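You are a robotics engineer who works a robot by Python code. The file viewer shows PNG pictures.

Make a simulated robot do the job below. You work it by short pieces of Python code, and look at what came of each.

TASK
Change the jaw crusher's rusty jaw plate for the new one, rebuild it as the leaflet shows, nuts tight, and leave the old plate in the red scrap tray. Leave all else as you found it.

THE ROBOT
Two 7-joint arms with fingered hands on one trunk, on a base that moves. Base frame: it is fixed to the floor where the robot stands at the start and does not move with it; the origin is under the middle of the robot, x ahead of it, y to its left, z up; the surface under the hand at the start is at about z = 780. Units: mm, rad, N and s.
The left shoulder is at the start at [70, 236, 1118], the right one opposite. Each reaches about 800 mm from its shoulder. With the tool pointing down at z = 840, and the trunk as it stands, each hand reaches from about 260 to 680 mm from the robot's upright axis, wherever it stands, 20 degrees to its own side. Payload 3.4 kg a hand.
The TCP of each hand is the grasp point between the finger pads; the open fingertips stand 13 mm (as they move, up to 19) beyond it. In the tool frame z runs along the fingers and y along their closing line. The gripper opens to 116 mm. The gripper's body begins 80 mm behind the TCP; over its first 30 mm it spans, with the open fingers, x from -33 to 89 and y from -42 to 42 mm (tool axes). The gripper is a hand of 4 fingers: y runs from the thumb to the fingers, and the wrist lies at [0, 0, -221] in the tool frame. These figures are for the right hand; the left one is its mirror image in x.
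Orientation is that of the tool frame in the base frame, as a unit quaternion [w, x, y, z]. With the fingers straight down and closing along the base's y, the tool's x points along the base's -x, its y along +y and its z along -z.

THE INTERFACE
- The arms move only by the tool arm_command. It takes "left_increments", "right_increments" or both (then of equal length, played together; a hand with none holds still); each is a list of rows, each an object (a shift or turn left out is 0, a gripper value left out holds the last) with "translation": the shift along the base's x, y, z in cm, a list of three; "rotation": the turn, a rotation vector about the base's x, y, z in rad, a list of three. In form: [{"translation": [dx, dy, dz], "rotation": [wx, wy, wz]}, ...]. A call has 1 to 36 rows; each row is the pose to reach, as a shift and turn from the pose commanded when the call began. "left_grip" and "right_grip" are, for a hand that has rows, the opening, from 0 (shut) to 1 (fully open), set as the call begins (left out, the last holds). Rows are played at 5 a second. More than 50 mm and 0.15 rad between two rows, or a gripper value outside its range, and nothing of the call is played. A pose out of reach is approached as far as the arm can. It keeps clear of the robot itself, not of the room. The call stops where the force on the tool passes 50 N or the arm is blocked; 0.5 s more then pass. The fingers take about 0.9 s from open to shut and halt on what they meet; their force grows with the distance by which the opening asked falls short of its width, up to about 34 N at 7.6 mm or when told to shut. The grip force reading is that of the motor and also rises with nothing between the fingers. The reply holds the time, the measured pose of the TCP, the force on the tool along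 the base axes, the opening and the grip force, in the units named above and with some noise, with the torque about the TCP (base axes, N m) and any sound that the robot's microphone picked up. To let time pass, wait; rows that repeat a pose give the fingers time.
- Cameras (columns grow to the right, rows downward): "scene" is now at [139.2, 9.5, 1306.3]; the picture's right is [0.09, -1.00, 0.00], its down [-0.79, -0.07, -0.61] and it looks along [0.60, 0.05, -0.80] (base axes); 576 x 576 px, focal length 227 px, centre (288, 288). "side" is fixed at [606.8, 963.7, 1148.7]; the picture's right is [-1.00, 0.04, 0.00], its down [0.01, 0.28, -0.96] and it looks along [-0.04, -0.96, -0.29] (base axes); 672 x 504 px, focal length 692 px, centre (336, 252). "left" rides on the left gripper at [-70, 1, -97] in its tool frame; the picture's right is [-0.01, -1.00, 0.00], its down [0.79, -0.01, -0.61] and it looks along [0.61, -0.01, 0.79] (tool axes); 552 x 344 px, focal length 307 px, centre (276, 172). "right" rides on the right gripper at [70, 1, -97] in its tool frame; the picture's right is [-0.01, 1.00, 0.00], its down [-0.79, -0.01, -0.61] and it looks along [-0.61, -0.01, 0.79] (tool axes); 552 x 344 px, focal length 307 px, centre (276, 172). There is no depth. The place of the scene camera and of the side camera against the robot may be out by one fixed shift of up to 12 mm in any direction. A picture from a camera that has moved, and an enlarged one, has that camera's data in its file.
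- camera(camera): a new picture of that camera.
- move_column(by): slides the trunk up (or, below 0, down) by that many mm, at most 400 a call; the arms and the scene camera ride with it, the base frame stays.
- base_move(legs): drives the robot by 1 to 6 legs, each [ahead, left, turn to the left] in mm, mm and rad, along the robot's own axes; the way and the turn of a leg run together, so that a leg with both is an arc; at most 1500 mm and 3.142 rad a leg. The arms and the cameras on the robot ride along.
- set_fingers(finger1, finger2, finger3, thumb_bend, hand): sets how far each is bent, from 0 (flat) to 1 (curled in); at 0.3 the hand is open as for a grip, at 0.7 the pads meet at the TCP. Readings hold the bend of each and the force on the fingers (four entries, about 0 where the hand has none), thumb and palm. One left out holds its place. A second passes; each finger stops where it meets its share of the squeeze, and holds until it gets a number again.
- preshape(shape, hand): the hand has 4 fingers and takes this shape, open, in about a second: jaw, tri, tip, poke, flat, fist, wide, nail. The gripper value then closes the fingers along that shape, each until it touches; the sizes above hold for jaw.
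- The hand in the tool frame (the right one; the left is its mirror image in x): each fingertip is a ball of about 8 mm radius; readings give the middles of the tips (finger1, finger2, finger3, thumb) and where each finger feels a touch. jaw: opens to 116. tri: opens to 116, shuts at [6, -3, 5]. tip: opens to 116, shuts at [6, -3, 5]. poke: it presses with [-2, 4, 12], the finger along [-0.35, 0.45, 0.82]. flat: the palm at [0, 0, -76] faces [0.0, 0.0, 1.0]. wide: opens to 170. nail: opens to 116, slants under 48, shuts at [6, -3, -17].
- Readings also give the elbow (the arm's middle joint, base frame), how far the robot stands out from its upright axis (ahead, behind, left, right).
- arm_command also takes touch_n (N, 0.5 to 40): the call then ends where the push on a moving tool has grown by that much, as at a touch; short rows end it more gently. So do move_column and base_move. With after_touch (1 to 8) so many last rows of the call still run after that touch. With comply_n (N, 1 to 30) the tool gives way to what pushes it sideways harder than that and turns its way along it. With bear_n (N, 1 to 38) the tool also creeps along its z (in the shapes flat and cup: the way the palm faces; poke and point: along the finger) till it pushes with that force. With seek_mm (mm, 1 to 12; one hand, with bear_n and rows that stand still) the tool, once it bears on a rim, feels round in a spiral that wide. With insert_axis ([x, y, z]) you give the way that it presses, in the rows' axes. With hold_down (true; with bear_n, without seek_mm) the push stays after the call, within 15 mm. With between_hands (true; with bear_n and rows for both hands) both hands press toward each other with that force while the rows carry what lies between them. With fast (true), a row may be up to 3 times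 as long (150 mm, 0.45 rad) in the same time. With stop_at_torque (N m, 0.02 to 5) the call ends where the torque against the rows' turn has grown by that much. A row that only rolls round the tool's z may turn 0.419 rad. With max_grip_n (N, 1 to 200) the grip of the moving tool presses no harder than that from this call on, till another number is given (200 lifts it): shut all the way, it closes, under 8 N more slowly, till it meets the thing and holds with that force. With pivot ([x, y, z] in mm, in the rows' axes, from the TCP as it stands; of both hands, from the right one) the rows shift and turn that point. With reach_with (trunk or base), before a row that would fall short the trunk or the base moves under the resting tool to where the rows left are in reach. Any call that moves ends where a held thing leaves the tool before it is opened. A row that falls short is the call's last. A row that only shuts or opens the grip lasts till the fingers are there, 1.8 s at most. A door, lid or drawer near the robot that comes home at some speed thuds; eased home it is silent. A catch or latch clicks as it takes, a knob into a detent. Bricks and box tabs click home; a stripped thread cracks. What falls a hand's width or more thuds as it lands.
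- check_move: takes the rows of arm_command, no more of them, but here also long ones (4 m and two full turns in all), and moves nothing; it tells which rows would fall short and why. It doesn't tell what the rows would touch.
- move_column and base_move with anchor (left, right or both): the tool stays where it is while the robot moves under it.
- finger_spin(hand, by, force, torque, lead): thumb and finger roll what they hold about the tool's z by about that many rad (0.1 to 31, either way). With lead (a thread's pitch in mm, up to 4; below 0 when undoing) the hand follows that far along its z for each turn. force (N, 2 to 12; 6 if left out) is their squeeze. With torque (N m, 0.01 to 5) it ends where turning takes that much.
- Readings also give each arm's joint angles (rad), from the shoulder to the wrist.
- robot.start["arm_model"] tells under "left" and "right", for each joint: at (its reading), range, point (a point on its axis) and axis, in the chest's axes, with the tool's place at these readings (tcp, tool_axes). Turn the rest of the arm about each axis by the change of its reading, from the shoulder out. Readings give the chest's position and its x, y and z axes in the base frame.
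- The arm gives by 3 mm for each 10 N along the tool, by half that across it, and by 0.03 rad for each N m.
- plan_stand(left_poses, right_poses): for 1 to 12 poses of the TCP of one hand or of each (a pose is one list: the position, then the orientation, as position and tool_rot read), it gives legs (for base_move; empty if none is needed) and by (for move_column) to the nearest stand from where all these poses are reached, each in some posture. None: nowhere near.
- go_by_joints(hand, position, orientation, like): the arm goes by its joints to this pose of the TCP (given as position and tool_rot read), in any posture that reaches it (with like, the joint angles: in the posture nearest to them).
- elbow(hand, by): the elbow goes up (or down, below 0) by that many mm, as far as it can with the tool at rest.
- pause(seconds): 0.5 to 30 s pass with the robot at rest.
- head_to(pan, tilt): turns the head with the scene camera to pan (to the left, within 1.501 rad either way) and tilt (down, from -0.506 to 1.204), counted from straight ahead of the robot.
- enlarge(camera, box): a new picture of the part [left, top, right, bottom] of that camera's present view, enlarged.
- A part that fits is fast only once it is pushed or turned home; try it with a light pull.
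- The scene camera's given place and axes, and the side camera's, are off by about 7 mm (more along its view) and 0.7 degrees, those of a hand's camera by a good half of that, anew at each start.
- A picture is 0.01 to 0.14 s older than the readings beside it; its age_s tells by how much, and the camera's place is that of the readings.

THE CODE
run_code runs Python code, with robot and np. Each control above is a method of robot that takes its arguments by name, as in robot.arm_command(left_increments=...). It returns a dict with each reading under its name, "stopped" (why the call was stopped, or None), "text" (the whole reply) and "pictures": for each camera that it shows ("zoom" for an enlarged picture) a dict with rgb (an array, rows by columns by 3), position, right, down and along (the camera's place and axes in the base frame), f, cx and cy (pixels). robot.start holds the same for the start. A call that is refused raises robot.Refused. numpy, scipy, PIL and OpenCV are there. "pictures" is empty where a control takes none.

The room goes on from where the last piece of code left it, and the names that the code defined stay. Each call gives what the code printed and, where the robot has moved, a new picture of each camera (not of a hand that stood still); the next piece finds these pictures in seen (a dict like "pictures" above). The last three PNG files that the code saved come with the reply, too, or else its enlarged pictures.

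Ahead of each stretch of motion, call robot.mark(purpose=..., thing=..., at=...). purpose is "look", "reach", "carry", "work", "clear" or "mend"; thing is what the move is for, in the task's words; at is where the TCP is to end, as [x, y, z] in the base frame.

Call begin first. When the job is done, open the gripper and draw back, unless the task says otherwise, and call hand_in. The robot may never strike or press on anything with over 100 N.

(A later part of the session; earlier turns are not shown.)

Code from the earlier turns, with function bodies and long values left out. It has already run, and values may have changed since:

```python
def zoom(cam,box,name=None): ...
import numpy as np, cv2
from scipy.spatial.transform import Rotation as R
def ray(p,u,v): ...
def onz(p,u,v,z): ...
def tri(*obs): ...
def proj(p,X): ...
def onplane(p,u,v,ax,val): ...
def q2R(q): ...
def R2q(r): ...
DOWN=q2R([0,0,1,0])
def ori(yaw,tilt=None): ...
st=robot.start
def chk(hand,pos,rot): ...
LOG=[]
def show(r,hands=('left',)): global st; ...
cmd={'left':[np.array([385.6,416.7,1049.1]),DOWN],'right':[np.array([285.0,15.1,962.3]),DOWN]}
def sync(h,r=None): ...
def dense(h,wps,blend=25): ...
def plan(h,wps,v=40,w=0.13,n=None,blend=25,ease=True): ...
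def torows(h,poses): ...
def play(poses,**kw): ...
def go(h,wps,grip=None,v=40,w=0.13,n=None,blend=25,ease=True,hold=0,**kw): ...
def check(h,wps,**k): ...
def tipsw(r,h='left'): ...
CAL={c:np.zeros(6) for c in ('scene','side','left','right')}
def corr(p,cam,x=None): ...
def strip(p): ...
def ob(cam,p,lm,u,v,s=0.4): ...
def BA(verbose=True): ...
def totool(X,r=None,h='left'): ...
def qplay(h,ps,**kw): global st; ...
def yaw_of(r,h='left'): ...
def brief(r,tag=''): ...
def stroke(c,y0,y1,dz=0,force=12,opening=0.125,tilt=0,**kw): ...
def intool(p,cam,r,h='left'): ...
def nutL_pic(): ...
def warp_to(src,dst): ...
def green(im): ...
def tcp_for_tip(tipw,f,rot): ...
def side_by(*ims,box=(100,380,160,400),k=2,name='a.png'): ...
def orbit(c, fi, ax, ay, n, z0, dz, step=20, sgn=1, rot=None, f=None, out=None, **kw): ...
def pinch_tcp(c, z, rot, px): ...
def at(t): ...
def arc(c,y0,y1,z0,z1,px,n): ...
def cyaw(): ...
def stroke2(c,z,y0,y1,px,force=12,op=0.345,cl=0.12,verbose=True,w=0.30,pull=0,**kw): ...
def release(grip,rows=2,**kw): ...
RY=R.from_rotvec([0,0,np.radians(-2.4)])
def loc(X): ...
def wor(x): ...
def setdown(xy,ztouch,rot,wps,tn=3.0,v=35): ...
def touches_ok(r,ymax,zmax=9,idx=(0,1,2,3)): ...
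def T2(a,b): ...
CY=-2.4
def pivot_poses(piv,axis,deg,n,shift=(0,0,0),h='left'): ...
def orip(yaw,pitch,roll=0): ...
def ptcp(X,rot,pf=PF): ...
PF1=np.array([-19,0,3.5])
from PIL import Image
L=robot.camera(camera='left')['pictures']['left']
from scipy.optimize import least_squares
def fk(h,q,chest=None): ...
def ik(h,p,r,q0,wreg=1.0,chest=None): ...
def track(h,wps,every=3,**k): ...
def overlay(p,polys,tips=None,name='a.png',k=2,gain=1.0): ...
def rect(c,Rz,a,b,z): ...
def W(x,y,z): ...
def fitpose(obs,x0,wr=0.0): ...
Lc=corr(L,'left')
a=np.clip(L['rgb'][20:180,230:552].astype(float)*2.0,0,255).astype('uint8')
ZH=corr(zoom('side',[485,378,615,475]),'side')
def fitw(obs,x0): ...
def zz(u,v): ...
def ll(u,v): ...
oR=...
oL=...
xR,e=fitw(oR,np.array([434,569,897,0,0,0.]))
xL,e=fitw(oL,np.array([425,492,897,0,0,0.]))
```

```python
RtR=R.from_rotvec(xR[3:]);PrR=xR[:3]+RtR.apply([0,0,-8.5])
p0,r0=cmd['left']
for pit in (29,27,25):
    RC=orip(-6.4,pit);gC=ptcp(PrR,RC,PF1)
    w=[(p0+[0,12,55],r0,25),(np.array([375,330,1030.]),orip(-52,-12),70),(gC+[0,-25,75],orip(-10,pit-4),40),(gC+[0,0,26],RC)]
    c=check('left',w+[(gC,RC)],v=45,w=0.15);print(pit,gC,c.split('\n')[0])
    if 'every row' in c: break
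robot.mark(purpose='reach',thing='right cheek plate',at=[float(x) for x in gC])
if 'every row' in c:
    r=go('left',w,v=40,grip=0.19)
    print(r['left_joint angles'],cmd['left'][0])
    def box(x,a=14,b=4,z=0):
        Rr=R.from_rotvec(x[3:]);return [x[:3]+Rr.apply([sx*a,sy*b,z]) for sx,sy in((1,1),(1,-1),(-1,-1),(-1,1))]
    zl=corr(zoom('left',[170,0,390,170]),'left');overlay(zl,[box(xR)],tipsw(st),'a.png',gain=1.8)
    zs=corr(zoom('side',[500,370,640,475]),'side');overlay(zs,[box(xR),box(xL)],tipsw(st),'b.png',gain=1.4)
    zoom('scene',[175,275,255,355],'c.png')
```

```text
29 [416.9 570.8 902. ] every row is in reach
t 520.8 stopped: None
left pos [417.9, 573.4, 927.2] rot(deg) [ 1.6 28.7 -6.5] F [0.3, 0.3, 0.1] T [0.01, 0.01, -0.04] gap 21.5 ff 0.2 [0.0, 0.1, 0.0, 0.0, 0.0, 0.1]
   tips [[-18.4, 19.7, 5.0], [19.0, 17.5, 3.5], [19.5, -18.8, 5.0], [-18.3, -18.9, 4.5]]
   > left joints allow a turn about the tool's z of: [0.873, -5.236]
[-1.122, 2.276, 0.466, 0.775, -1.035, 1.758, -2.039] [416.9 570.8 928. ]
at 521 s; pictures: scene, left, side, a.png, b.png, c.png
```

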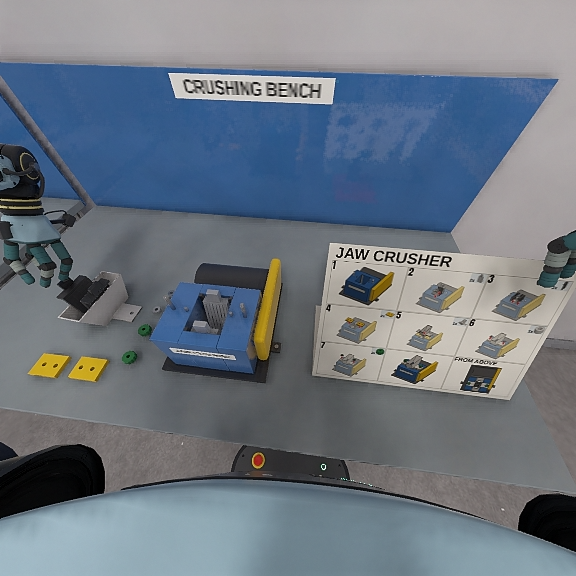

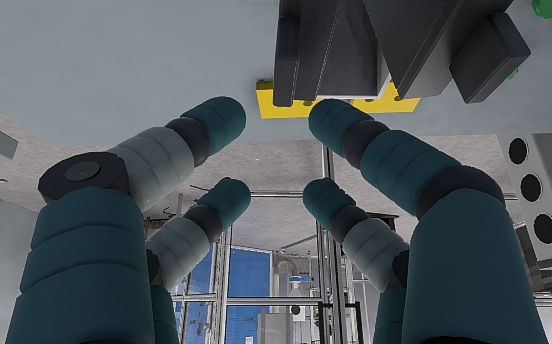

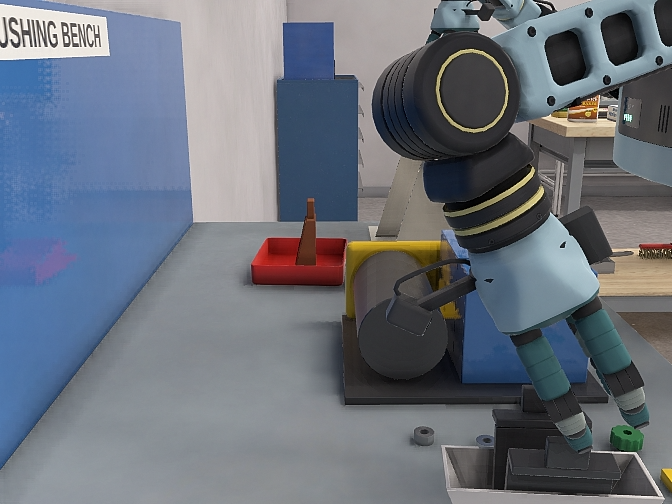

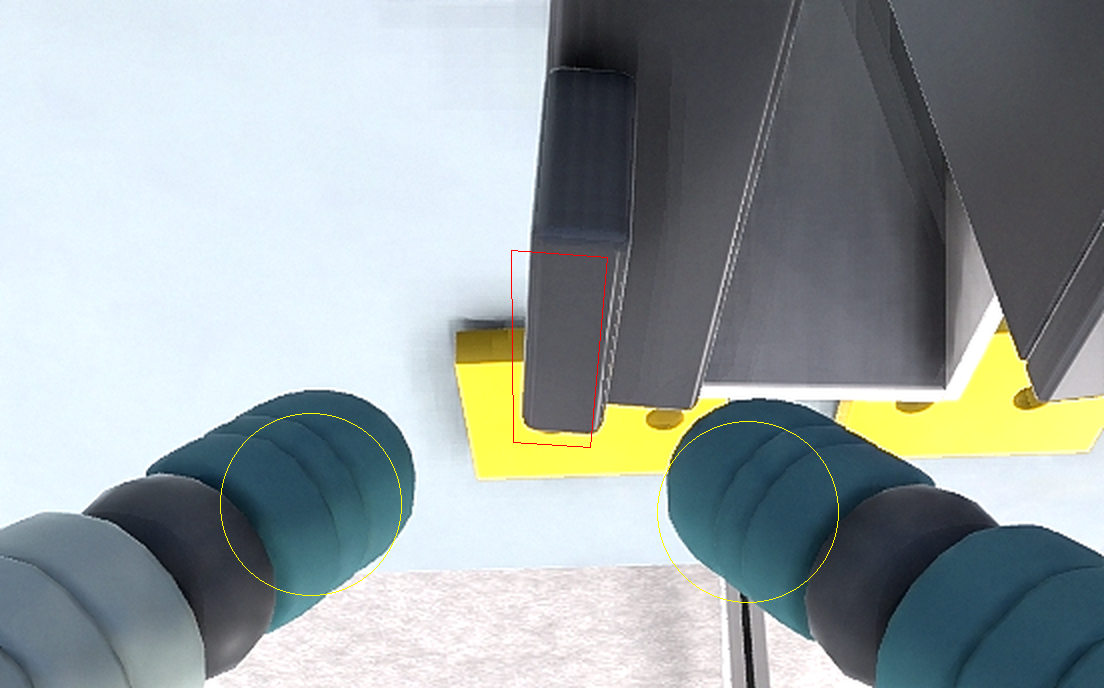

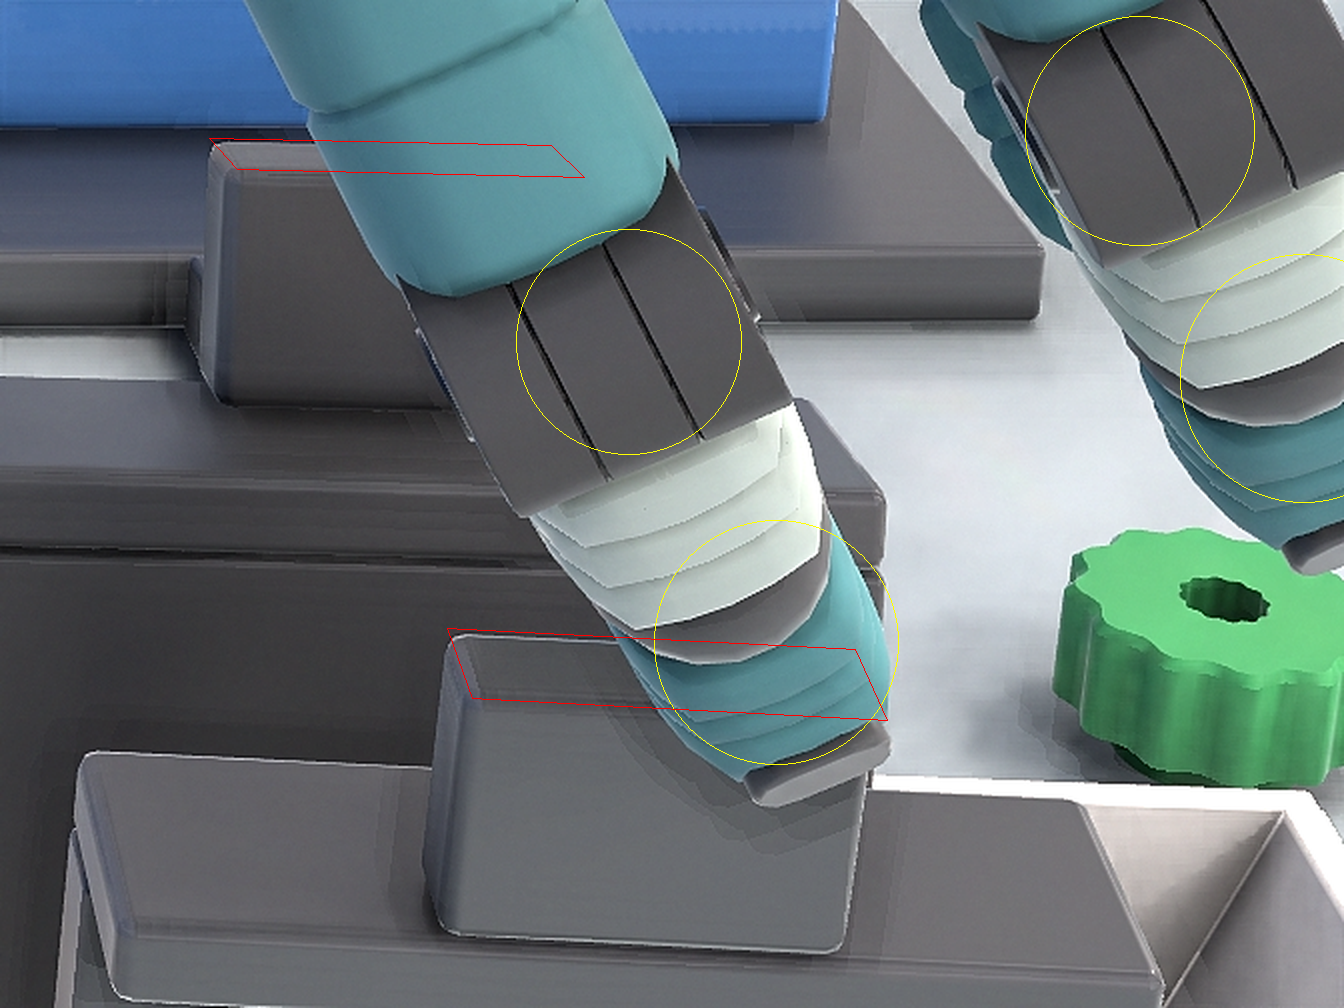

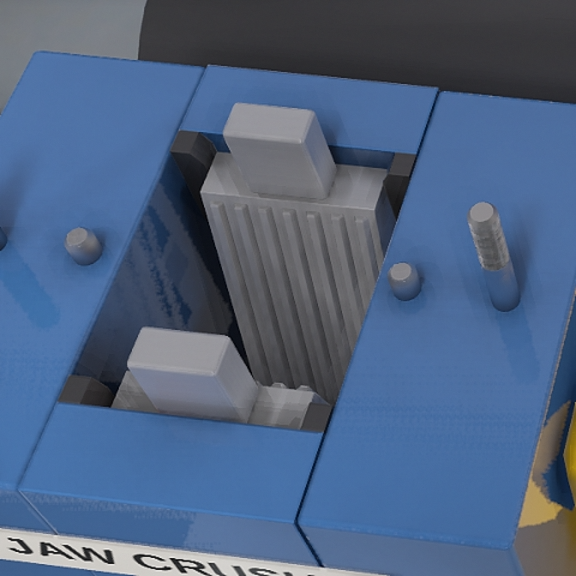

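```python
np.set_printoptions(precision=2,suppress=True)
for i in range(4):
    q=robot.camera(camera='left');p=q['pictures']['left']
    print(np.array(p['position']),np.array(p['along']).round(4).tolist(),q.get('left_position'),q.get('left_tool_rot'))
print(CAL)
np.set_printoptions(precision=1,suppress=True)
t=gC+[-0.5,-2.5,0.5]
r=go('left',[(t+[0,0,12],RC,5),(t,RC)],v=8)
zl=corr(zoom('left',[170,20,390,190]),'left');overlay(zl,[box(xR)],tipsw(st),'a.png',gain=1.8)
zs=corr(zoom('side',[510,410,635,504]),'side');overlay(zs,[box(xR),box(xL)],tipsw(st),'b.png',gain=1.4)
print(RtR.inv().apply(tipsw(st)-xR[:3]))
```

```text
[526.9 560.  978.4] [-0.9086, 0.1024, -0.4049] None None
[526.9 560.  978.4] [-0.9086, 0.1024, -0.4049] None None
[526.9 560.  978.4] [-0.9086, 0.1024, -0.4049] None None
[526.9 560.  978.4] [-0.9086, 0.1024, -0.4049] None None
{'scene': array([-6.18,  3.21, -0.62,  0.  ,  0.  ,  0.01]), 'side': array([ 2.01,  0.29, -3.92,  0.  ,  0.  ,  0.  ]), 'left': array([-1.81, -4.14,  4.08, -0.01,  0.01, -0.  ]), 'right': array([-0., -0., -0.,  0.,  0., -0.])}
t 522.4 stopped: None
left pos [416.5, 572.3, 900.8] rot(deg) [ 1.6 28.7 -6.5] F [-0.8, 0.2, 0.5] T [0.01, -0.01, 0.01] gap 21.5 ff 0.0 [0.1, 0.0, 0.1, 0.0, 0.0, 0.1]
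   tips [[-18.4, 19.7, 5.0], [19.0, 17.5, 3.5], [19.5, -18.8, 5.0], [-18.3, -18.9, 4.5]]
   > left joints allow a turn about the tool's z of: [0.873, -5.236]
[[ -1.7  21.2  -9. ]
 [-33.3  17.6  10.8]
 [-34.7 -18.5   7. ]
 [ -1.7 -17.4 -11.5]]
at 522 s; pictures: scene, left, side, a.png, b.png
```

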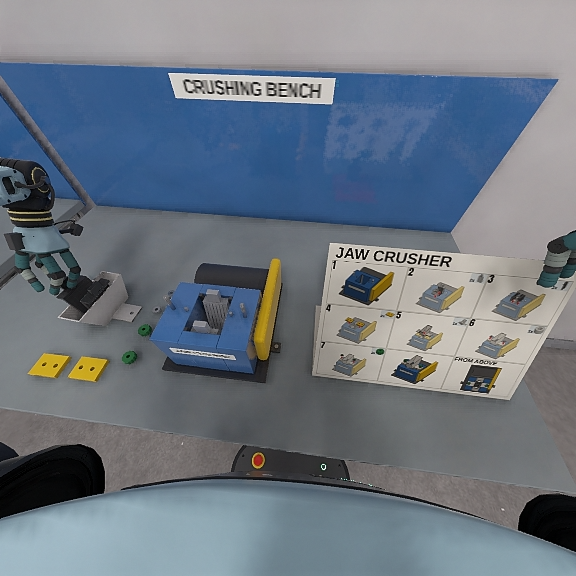

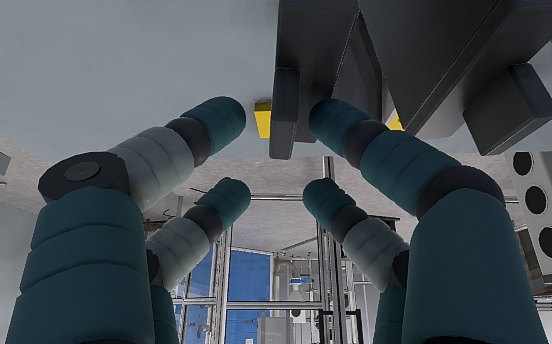

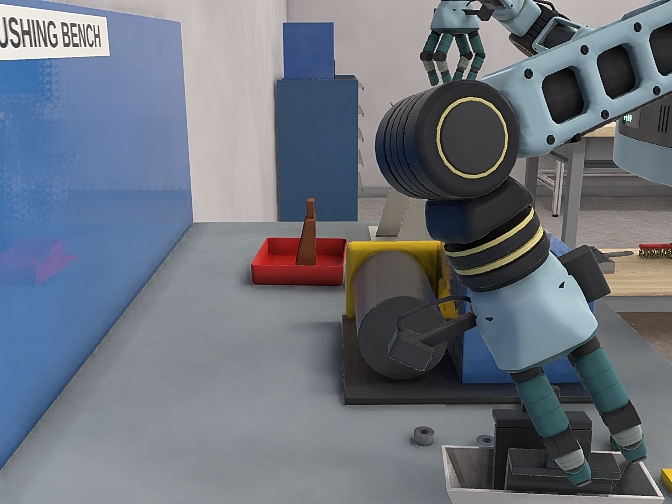

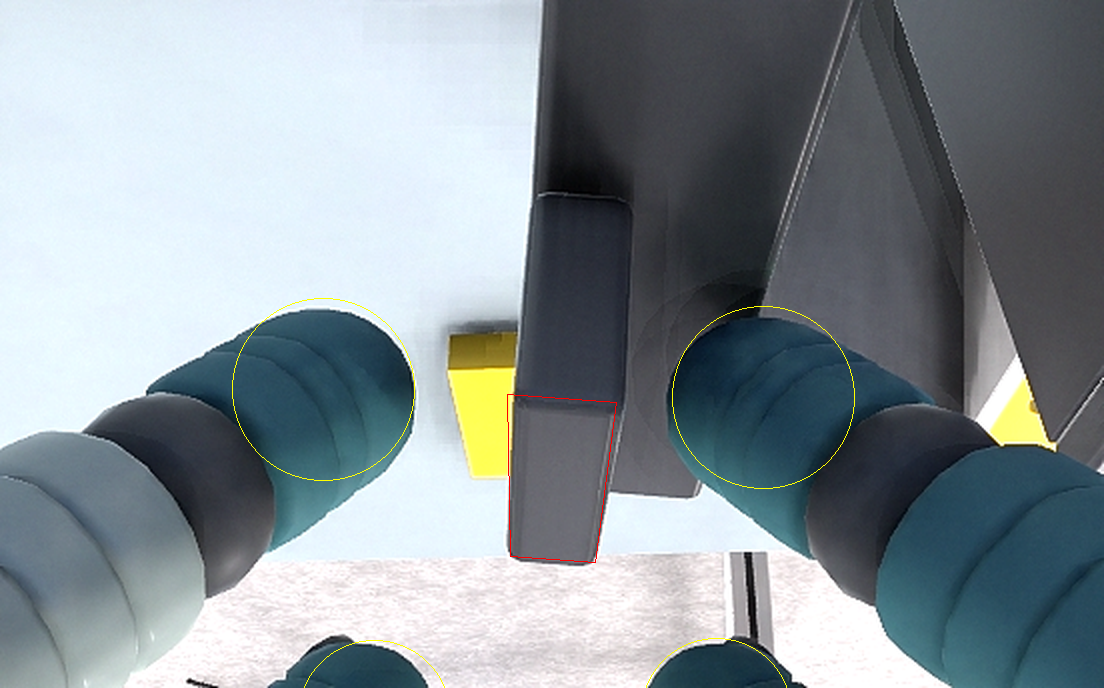

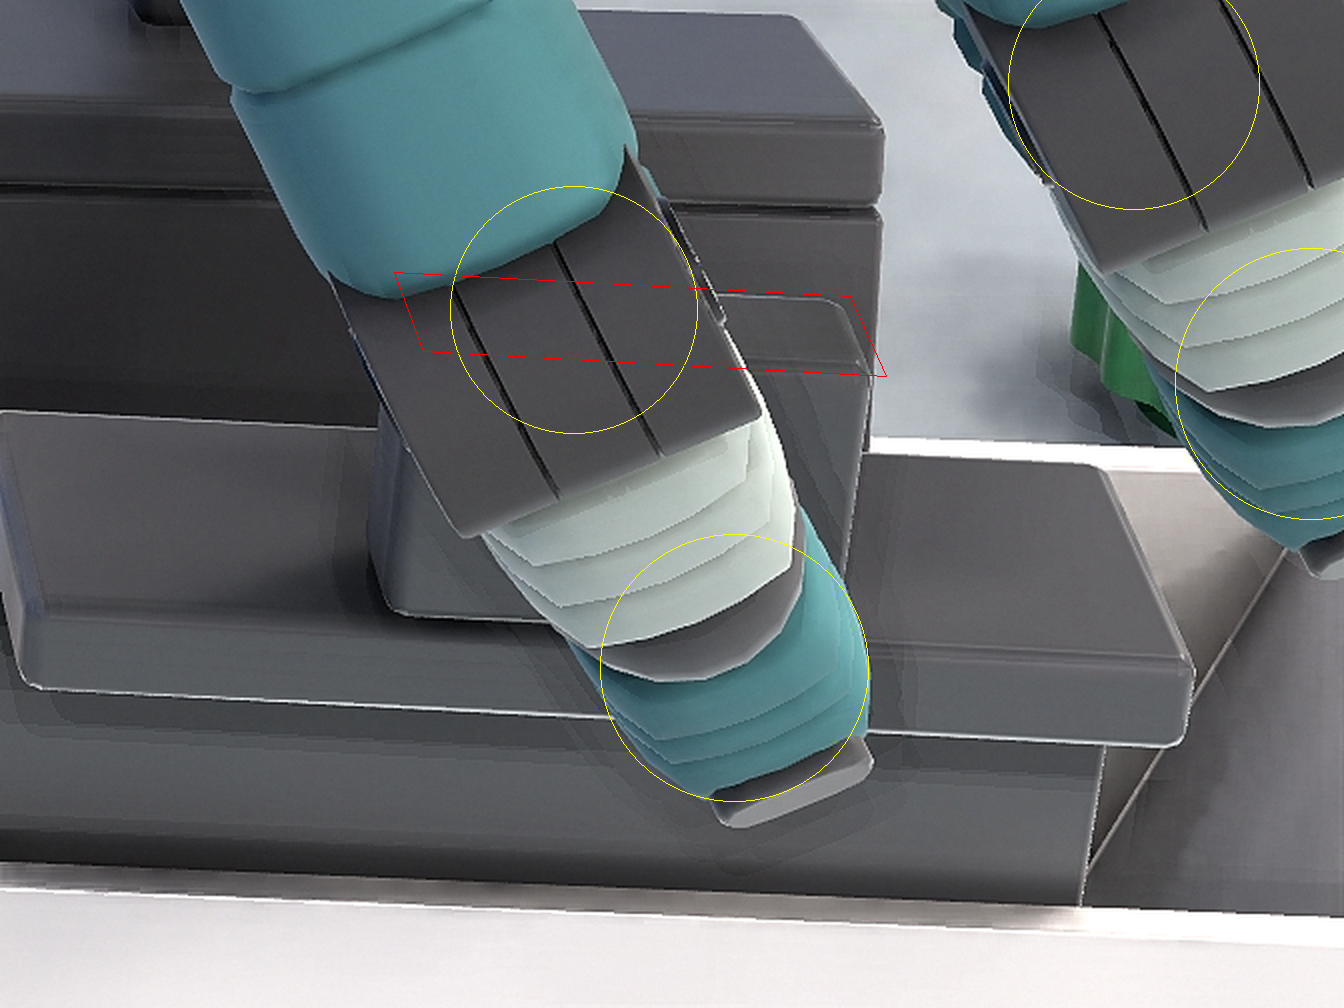

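```python
p0,r0=cmd['left'];t=p0+[1.3,-2.2,1.6]
r=qplay('left',[(t,r0)]*4,left_grip=0.0,max_grip_n=200);brief(r);print(r.get('left_touch'),r['left_finger_force'],r['left_fingertips'])
CH1=zoom('left',[170,20,390,190],'a.png');zoom('side',[510,410,635,504],'b.png');
```

```text
t 523.7 [417.9 569.2 902.2] yaw -6.6 F [-1.7, -0.2, 0.6] T [0.05, 0.01, 0.03] gap 8.3 [20.8, 0.1, 0.0, 0.1, 20.7, 0.1]   
[[-18.2, 1.2, 3.2], None, None, [-17.1, -7.8, 3.2]] 28.7 [[-18.9, 4.1, 3.2], [18.9, 5.9, 3.8], [19.1, -3.9, 4.6], [-17.9, -13.5, 3.5]]
at 524 s; pictures: scene, left, side, a.png, b.png
```

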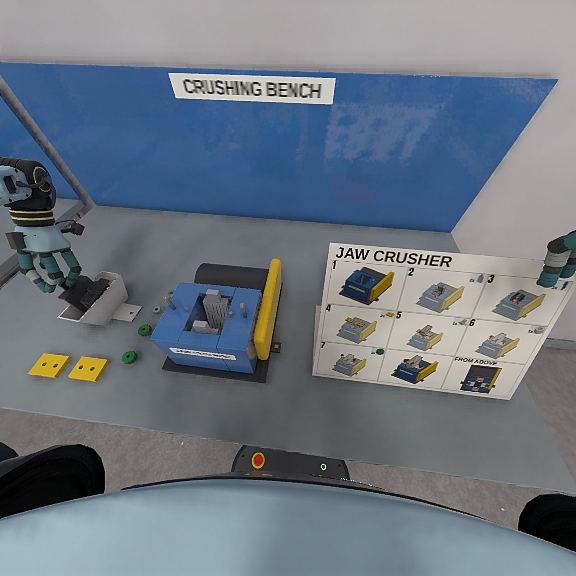

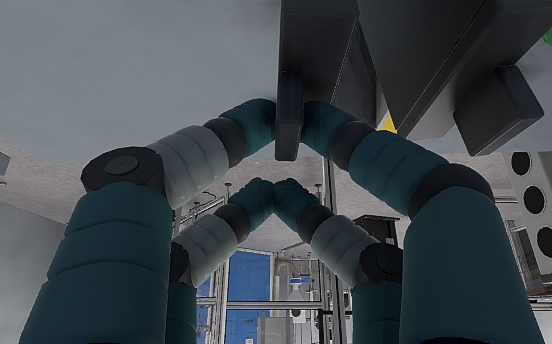

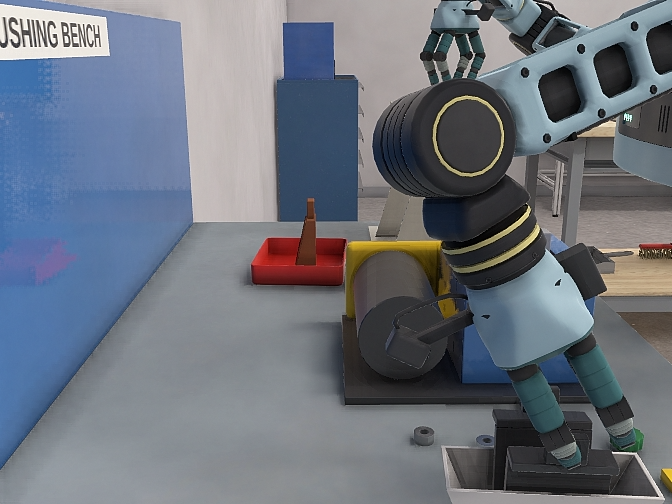

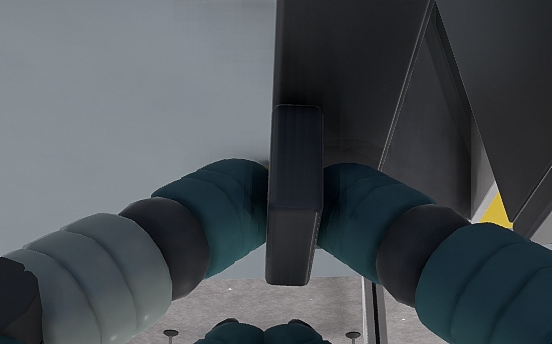

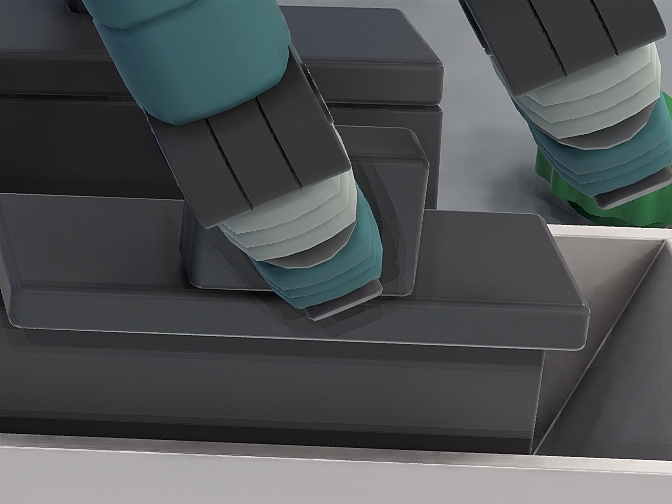

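```python
RCI=orip(CY,29);PFc=np.array([-18.3,-3.0,3.3])
seatCR=ptcp(W(0,-17,930),RCI,PFc)
robot.mark(purpose='carry',thing='right cheek plate',at=[float(x) for x in seatCR])
p0,r0=cmd['left']
r=go('left',[(p0+[0,-2,60],r0)],v=14)
w=[(p0+[-3,-6,150],r0,30),(np.array([385,400,1108.]),orip(-4.5,29),50),(ptcp(W(0,-19,1090),RCI,PFc),RCI,25),(ptcp(W(0,-19,1046),RCI,PFc),RCI)]
c=check('left',w+[(seatCR,RCI)]);print(c)
if 'every row' in c and r['left_contact_force'][2]>-7: r=go('left',w,v=32)
zs1=corr(zoom('side',[430,110,610,290],'a.png'),'side');zc1=corr(zoom('scene',[165,235,275,345],'b.png'),'scene')
```

```text
t 526.3 stopped: None
left pos [417.8, 565.9, 962.5] rot(deg) [ 1.7 28.7 -6.6] F [-0.3, -0.4, -5.3] T [0.06, 0.04, -0.02] gap 7.1 ff 33.8 [30.1, 0.0, 0.1, 0.0, 30.3, 0.0]
   tips [[-18.9, 4.1, 3.2], [19.5, 4.7, 3.9], [19.3, -2.2, 3.6], [-19.2, -11.8, 3.1]]
   > left_touch: [[-18.3, 1.0, 2.9], -, -, [-18.6, -8.0, 3.0]]
   > left joints allow a turn about the tool's z of: [0.873, -5.236]
every row is in reach
left fingertips at the last pose, as now bent (base frame): [[361.0, 184.0, 930.0], [328.0, 186.0, 947.0], [328.0, 177.0, 948.0], [361.0, 168.0, 930.0]]
t 531.5 stopped: None
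left pos [346.3, 178.1, 1057.6] rot(deg) [ 0.7 28.7 -2.5] F [0.5, -0.4, -5.4] T [0.12, 0.05, 0.01] gap 7.1 ff 33.8 [30.3, 0.0, 0.0, 0.0, 30.5, 0.0]
   tips [[-18.9, 4.1, 3.2], [19.5, 4.7, 3.9], [19.3, -2.2, 3.6], [-18.4, -12.7, 3.4]]
   > left_touch: [[-18.3, 1.1, 3.7], -, -, [-17.7, -8.1, 2.5]]
   > left joints allow a turn about the tool's z of: [2.443, -3.84]
at 532 s; pictures: scene, left, side, a.png, b.png
```

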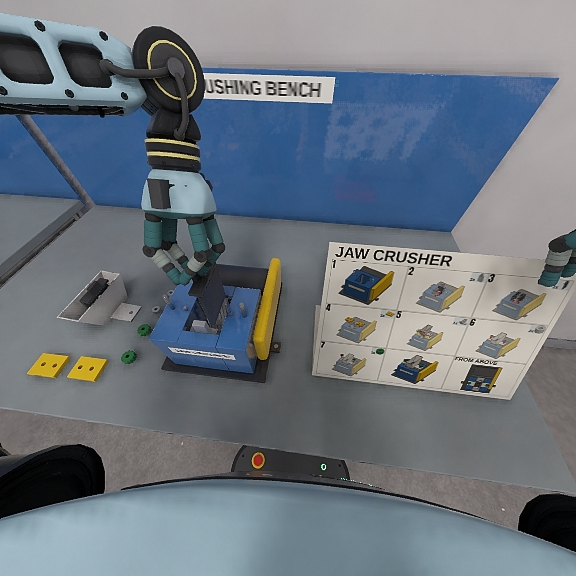

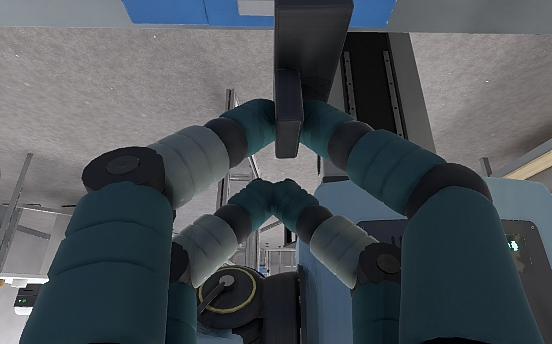

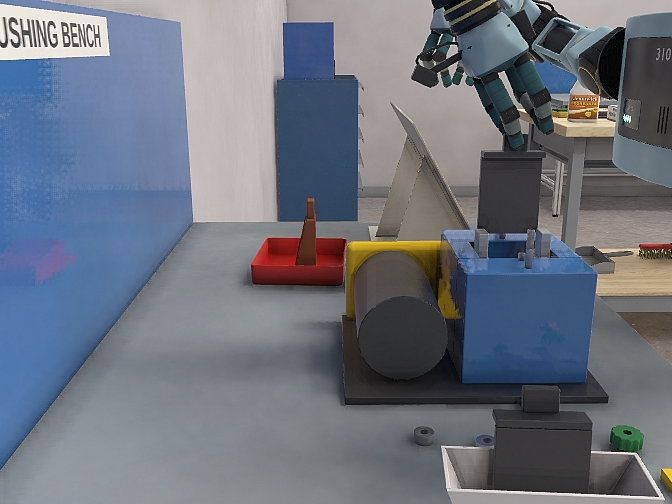

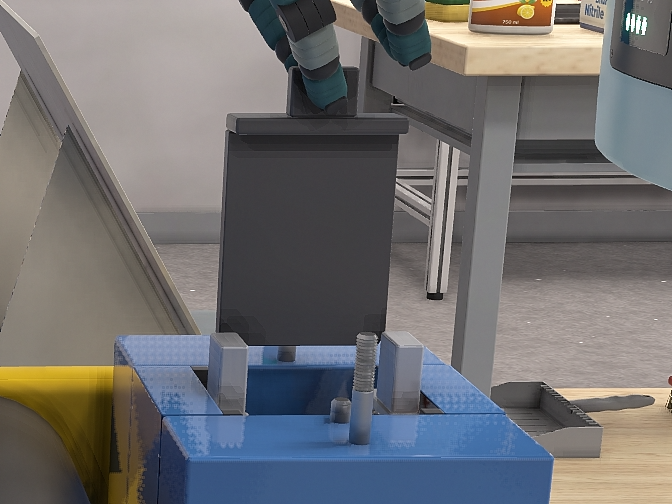

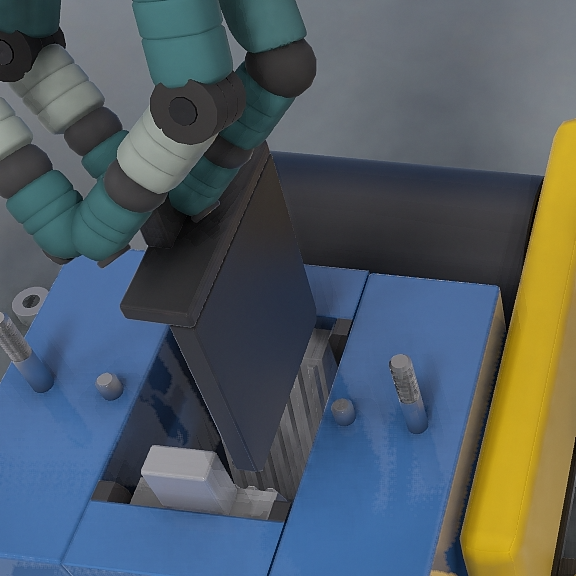

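```python
def bright(p,name,g=2.0,k=2):
    a=(255*(p['rgb']/255.)**(1/g)).astype('uint8');Image.fromarray(a).resize((a.shape[1]*k,a.shape[0]*k),Image.LANCZOS).save(name)
zs1=corr(zoom('side',[450,135,590,265]),'side');bright(zs1,'a.png',1.6)
zc1=corr(zoom('scene',[178,260,253,338]),'scene');bright(zc1,'b.png',1.6)
```

```text
at 532 s; pictures: a.png, b.png
```

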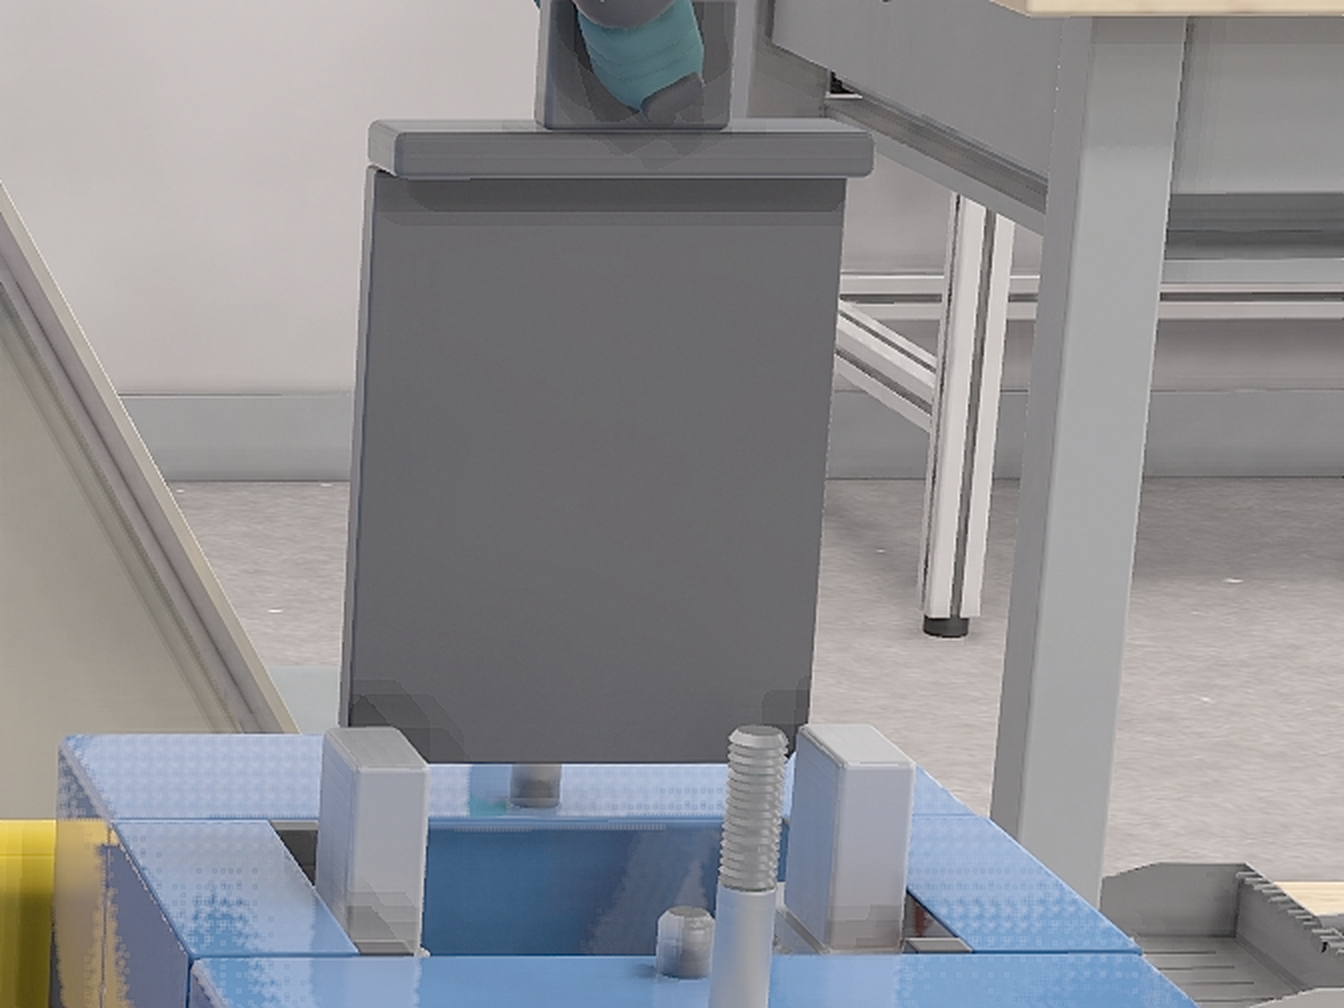

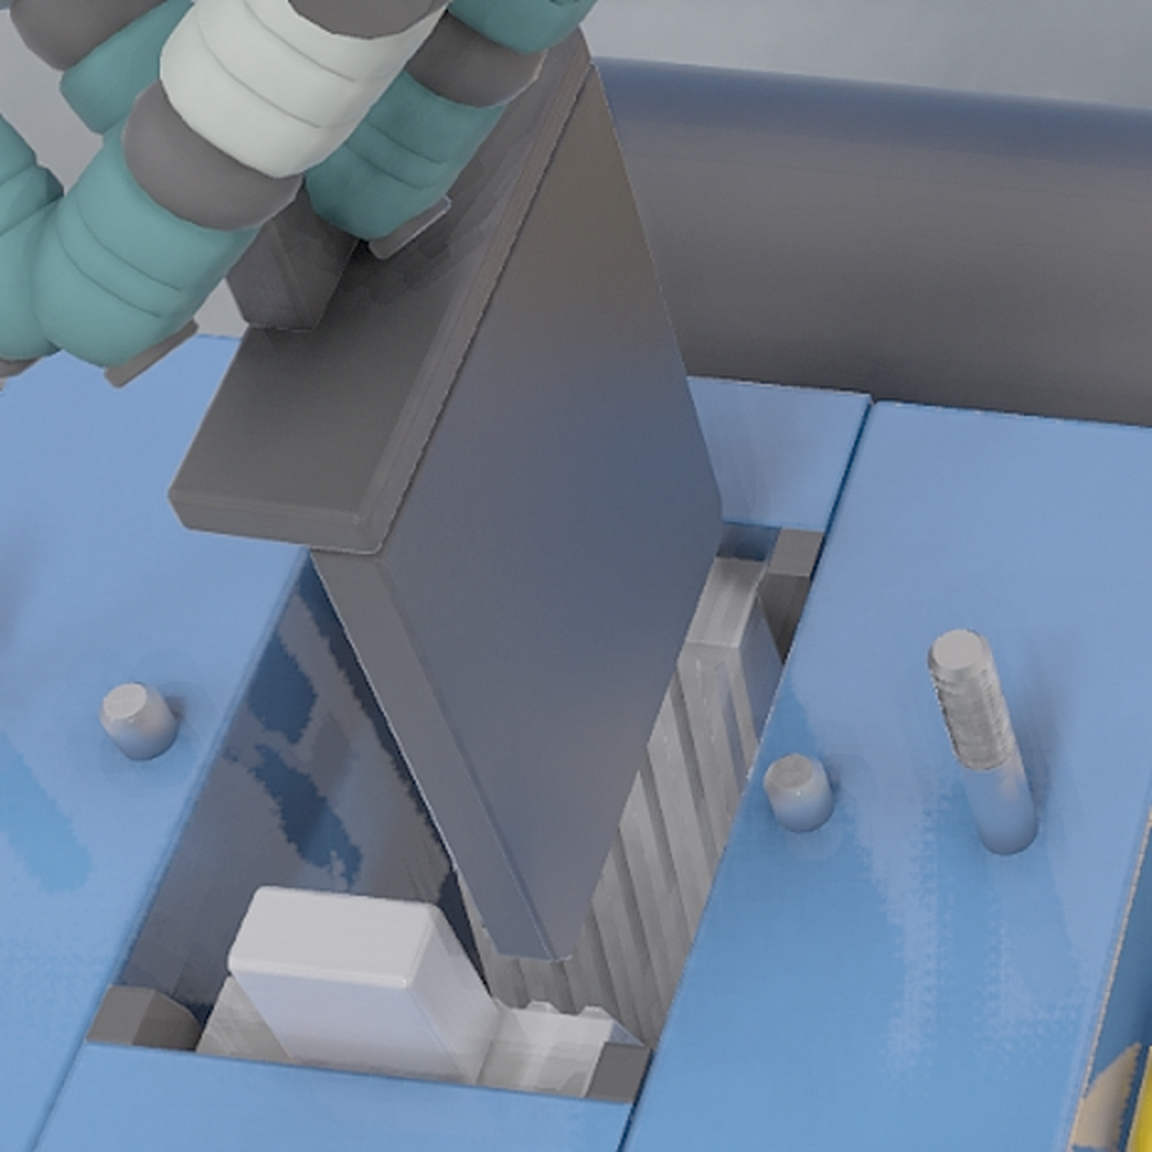

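```python
def lineres(p,A,B,uv):
    a,b=proj(p,A),proj(p,B);d=(b-a)/np.linalg.norm(b-a);e=np.array(uv)-a;return d[0]*e[1]-d[1]*e[0]
def fitcheek(pts,lines,x0):
    def f(x):
        Rr=R.from_rotvec(x[3:6]);T=lambda m:wor(x[:3]+Rr.apply(m))
        return np.concatenate([proj(p,T(m))-uv for p,m,uv in pts]+[[lineres(p,T(a),T(b),uv)] for p,a,b,uv in lines])
    s=least_squares(f,x0);return s.x,f(s.x)
pts=[(zc1,(-35.5,-3.5,92.5),zz(383,552)),(zc1,(-35.5,3.5,92.5),zz(312,551)),(zc1,(-35.5,18,92.5),zz(184,530)),(zc1,(35.5,-3.5,92.5),zz(597,68)),
     (zs1,(35.5,18,92.5),zz(398,178)),(zs1,(-35.5,18,92.5),zz(873,176))]
lines=[(zc1,(-35.5,3.5,0),(-35.5,3.5,90),zz(480,922)),(zc1,(-35.5,-3.5,0),(-35.5,-3.5,90),zz(545,935)),(zc1,(35.5,-3.5,0),(35.5,-3.5,90),zz(718,490)),(zc1,(-30,-3.5,0),(30,-3.5,0),zz(680,650)),(zc1,(-30,-3.5,0),(30,-3.5,0),zz(592,890)),
       (zs1,(35.5,3.5,0),(35.5,3.5,90),zz(351,715)),(zs1,(-35.5,3.5,0),(-35.5,3.5,90),zz(810,700)),(zs1,(-30,3.5,0),(30,3.5,0),zz(450,763)),(zs1,(-30,3.5,0),(30,3.5,0),zz(710,763))]
x,res=fitcheek(pts,lines,np.array([0,-26,935,0,0,0.]));print(x[:3],np.degrees(x[3:]),res)
Rr=R.from_rotvec(x[3:]);print('tab top',x[:3]+Rr.apply([0,14,118.8]),'pinch reading',loc(np.array(st['left_position'])+q2R(st['left_tool_rot']).apply(PFc)),'cmd',loc(cmd['left'][0]+cmd['left'][1].apply(PFc)))
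for n,uv in dict(nr=(637,1102),nl=(86,1042),fr=(826,533),post_nr=(652,1047),post_fr=(808,573)).items(): print(n,loc(onz(zc1,*zz(*uv),919)))
for n,uv in dict(fl_R=(270,822),fl_L=(355,954),nl_L=(972,952)).items(): print('side',n,loc(onz(zs1,*zz(*uv),919)))
```

```text
[  0.3 -23.2 932. ] [ 3.5  0.1 -0.2] [-0.3  2.9  2.  -1.2 -2.5 -0.2  0.8 -3.1 -0.5 -0.2  0.1 -0.2 -1.8  1.3  0.4 -0.2 -0.7 -1.1 -0.6  1.2  0.7]
tab top [   0.6  -16.4 1051.4] pinch reading [   0.3  -16.2 1045.9] cmd [  -0.  -19. 1046.]
nr [-44.6 -36.1 919. ]
nl [-45.   36.5 919. ]
fr [ 44.3 -36.  919. ]
post_nr [-36.9 -35.7 919. ]
post_fr [ 37.2 -35.3 919. ]
side fl_R [ 45.  -34.3 919. ]
side fl_L [ 46.   37.2 919. ]
side nl_L [-44.4  37.  919. ]
at 532 s; pictures: none, as the robot has not moved
```

```python
def posed(base,dloc,roll=0,yaw=0,pitch=0,pf=None):
    p0,r0=base;piv=p0+r0.apply(PFc if pf is None else pf)
    Rr=R.from_rotvec(RY.apply(np.radians([roll,pitch,yaw])))
    return (piv+RY.apply(dloc)+Rr.apply(p0-piv),Rr*r0)
B=(cmd['left'][0].copy(),cmd['left'][1])
ps=[posed(B,[-.1,-.2,-3],-1.3),posed(B,[-.2,-.5,-7],-2.6),posed(B,[-.3,-.6,-11.5],-3),posed(B,[-.3,-.6,-15.5],-3.1),posed(B,[-.3,-.8,-16],-4.2),posed(B,[-.3,-1,-16.5],-5),posed(B,[-.3,-1,-19],-5),posed(B,[-.3,-1,-23],-4.8),posed(B,[-.3,-1,-28],-4.5),posed(B,[-.3,-1,-33],-4.2)]
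r=play({'left':ps},touch_n=4)
zs1=corr(zoom('side',[450,150,590,280]),'side');bright(zs1,'a.png',1.6,1)
zc1=corr(zoom('scene',[178,270,253,345]),'scene');bright(zc1,'b.png',1.6)
```

```text
t 534.2 stopped: None
left pos [346.0, 177.2, 1023.1] rot(deg) [-3.7 28.7 -3.7] F [-0.2, -0.1, -5.5] T [0.09, 0.04, 0.0] gap 7.1 ff 33.8 [30.7, 0.0, 0.0, 0.0, 30.5, 0.1]
   tips [[-18.9, 4.1, 3.2], [19.5, 4.7, 3.9], [19.3, -2.2, 3.6], [-18.4, -12.7, 3.4]]
   > left_touch: [[-19.3, 0.9, 2.9], -, -, [-18.3, -8.1, 2.6]]
   > left joints allow a turn about the tool's z of: [2.269, -3.84]
at 534 s; pictures: scene, left, side, a.png, b.png
```

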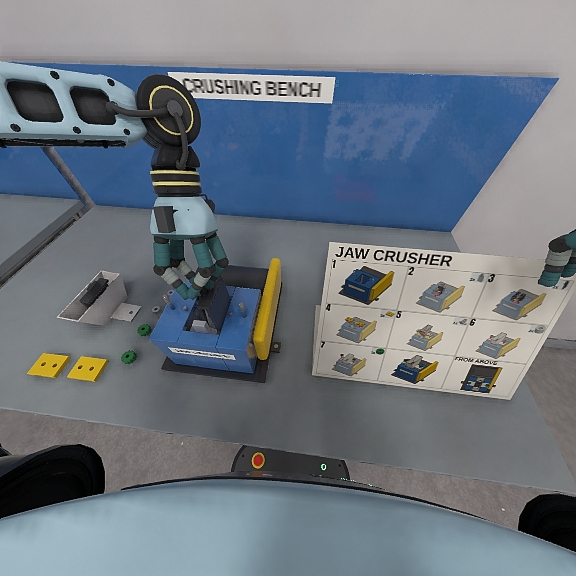

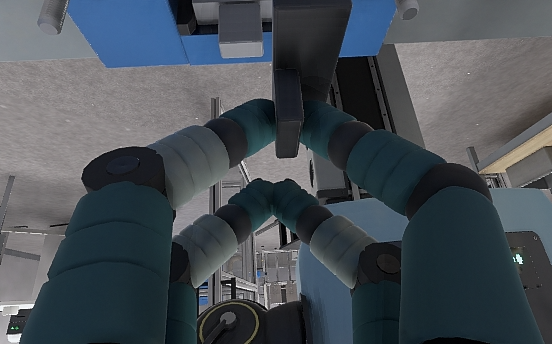

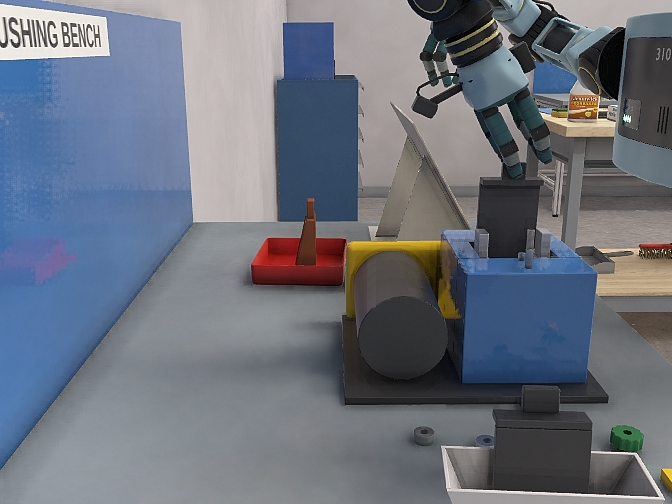

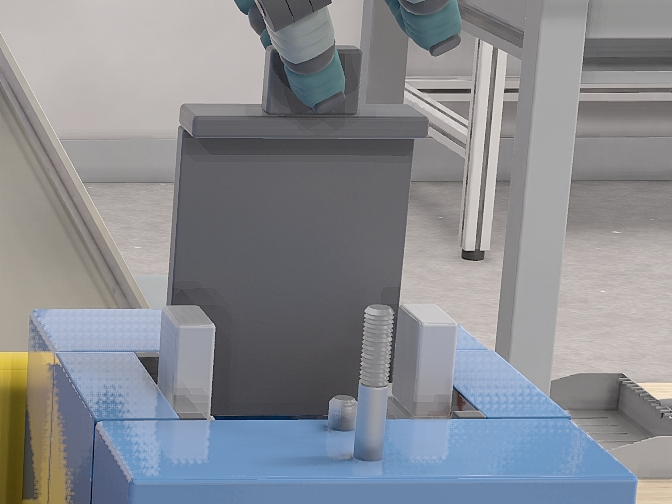

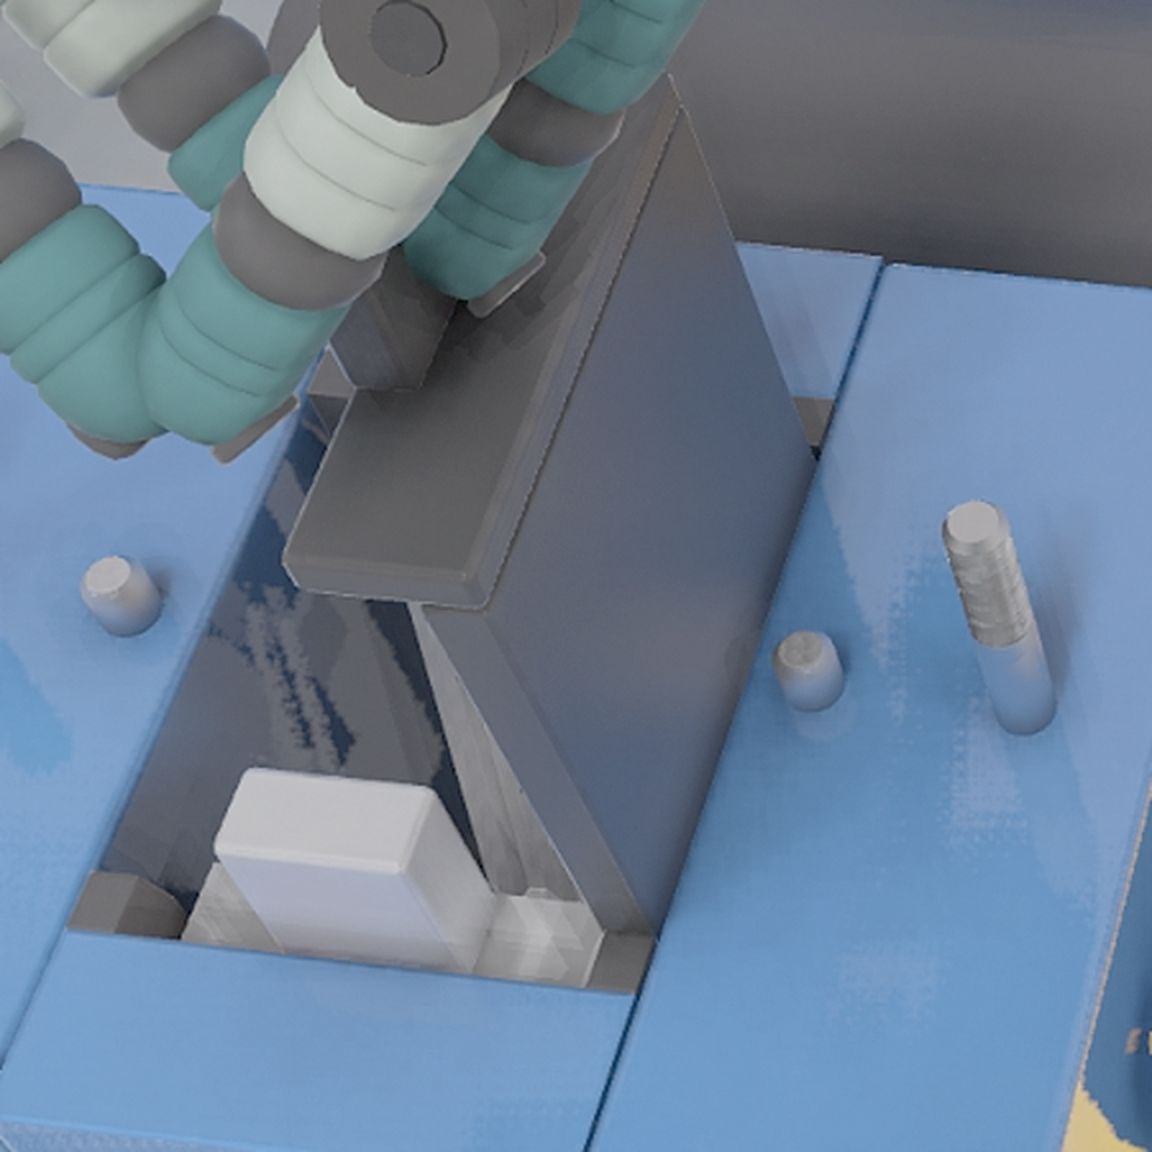

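```python
r=go('left',[posed(B,[-.3,-1,-70],-3.6),posed(B,[-.3,-1,-100],-3.4)],v=12)
if not r['stopped'] and r['left_contact_force'][2]<-2:
    r=go('left',[posed(B,[-.3,-1,-116],-3.4)],v=2.5,ease=False,touch_n=5)
zs1=corr(zoom('side',[460,190,580,280]),'side');bright(zs1,'a.png',1.6,1)
zc1=corr(zoom('scene',[178,275,253,350]),'scene');bright(zc1,'b.png',1.6)
```

```text
t 536.4 stopped: None
left pos [347.5, 177.8, 957.5] rot(deg) [-3.  28.9 -3.5] F [-0.5, -1.7, -4.4] T [0.04, 0.1, 0.04] gap 7.1 ff 33.5 [29.8, 0.0, 0.1, 0.1, 31.4, 0.1]
   tips [[-18.9, 4.1, 3.2], [19.5, 4.7, 3.9], [19.3, -2.2, 3.6], [-18.4, -12.7, 3.4]]
   > left_touch: [[-19.8, 1.3, 3.3], -, -, [-17.5, -8.4, 3.1]]
   > left joints allow a turn about the tool's z of: [2.269, -3.84]
t 538.3 stopped: stopped in row 7 (left hand): the force on the tool changed by as much as was asked; the commanded pose now lies on the row's line, as far along as the tool got
left pos [345.6, 178.0, 947.3] rot(deg) [-2.9 28.9 -3.6] F [0.5, -1.8, -5.3] T [0.08, 0.02, 0.0] gap 7.1 ff 34.1 [29.8, 0.0, 0.1, 0.0, 31.3, 0.1]
   tips [[-18.9, 4.1, 3.2], [19.0, 5.2, 2.5], [19.3, -2.2, 3.6], [-18.4, -12.7, 3.4]]
   > left_touch: [[-19.3, 1.2, 3.5], -, -, [-17.7, -7.7, 2.8]]
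   > left joints allow a turn about the tool's z of: [2.269, -3.84]
   > stopped in row 7 (left hand): the force on the tool changed by as much as was asked; the commanded pose now lies on the row's line, as far along as the tool got
at 538 s; pictures: scene, left, side, a.png, b.png
```

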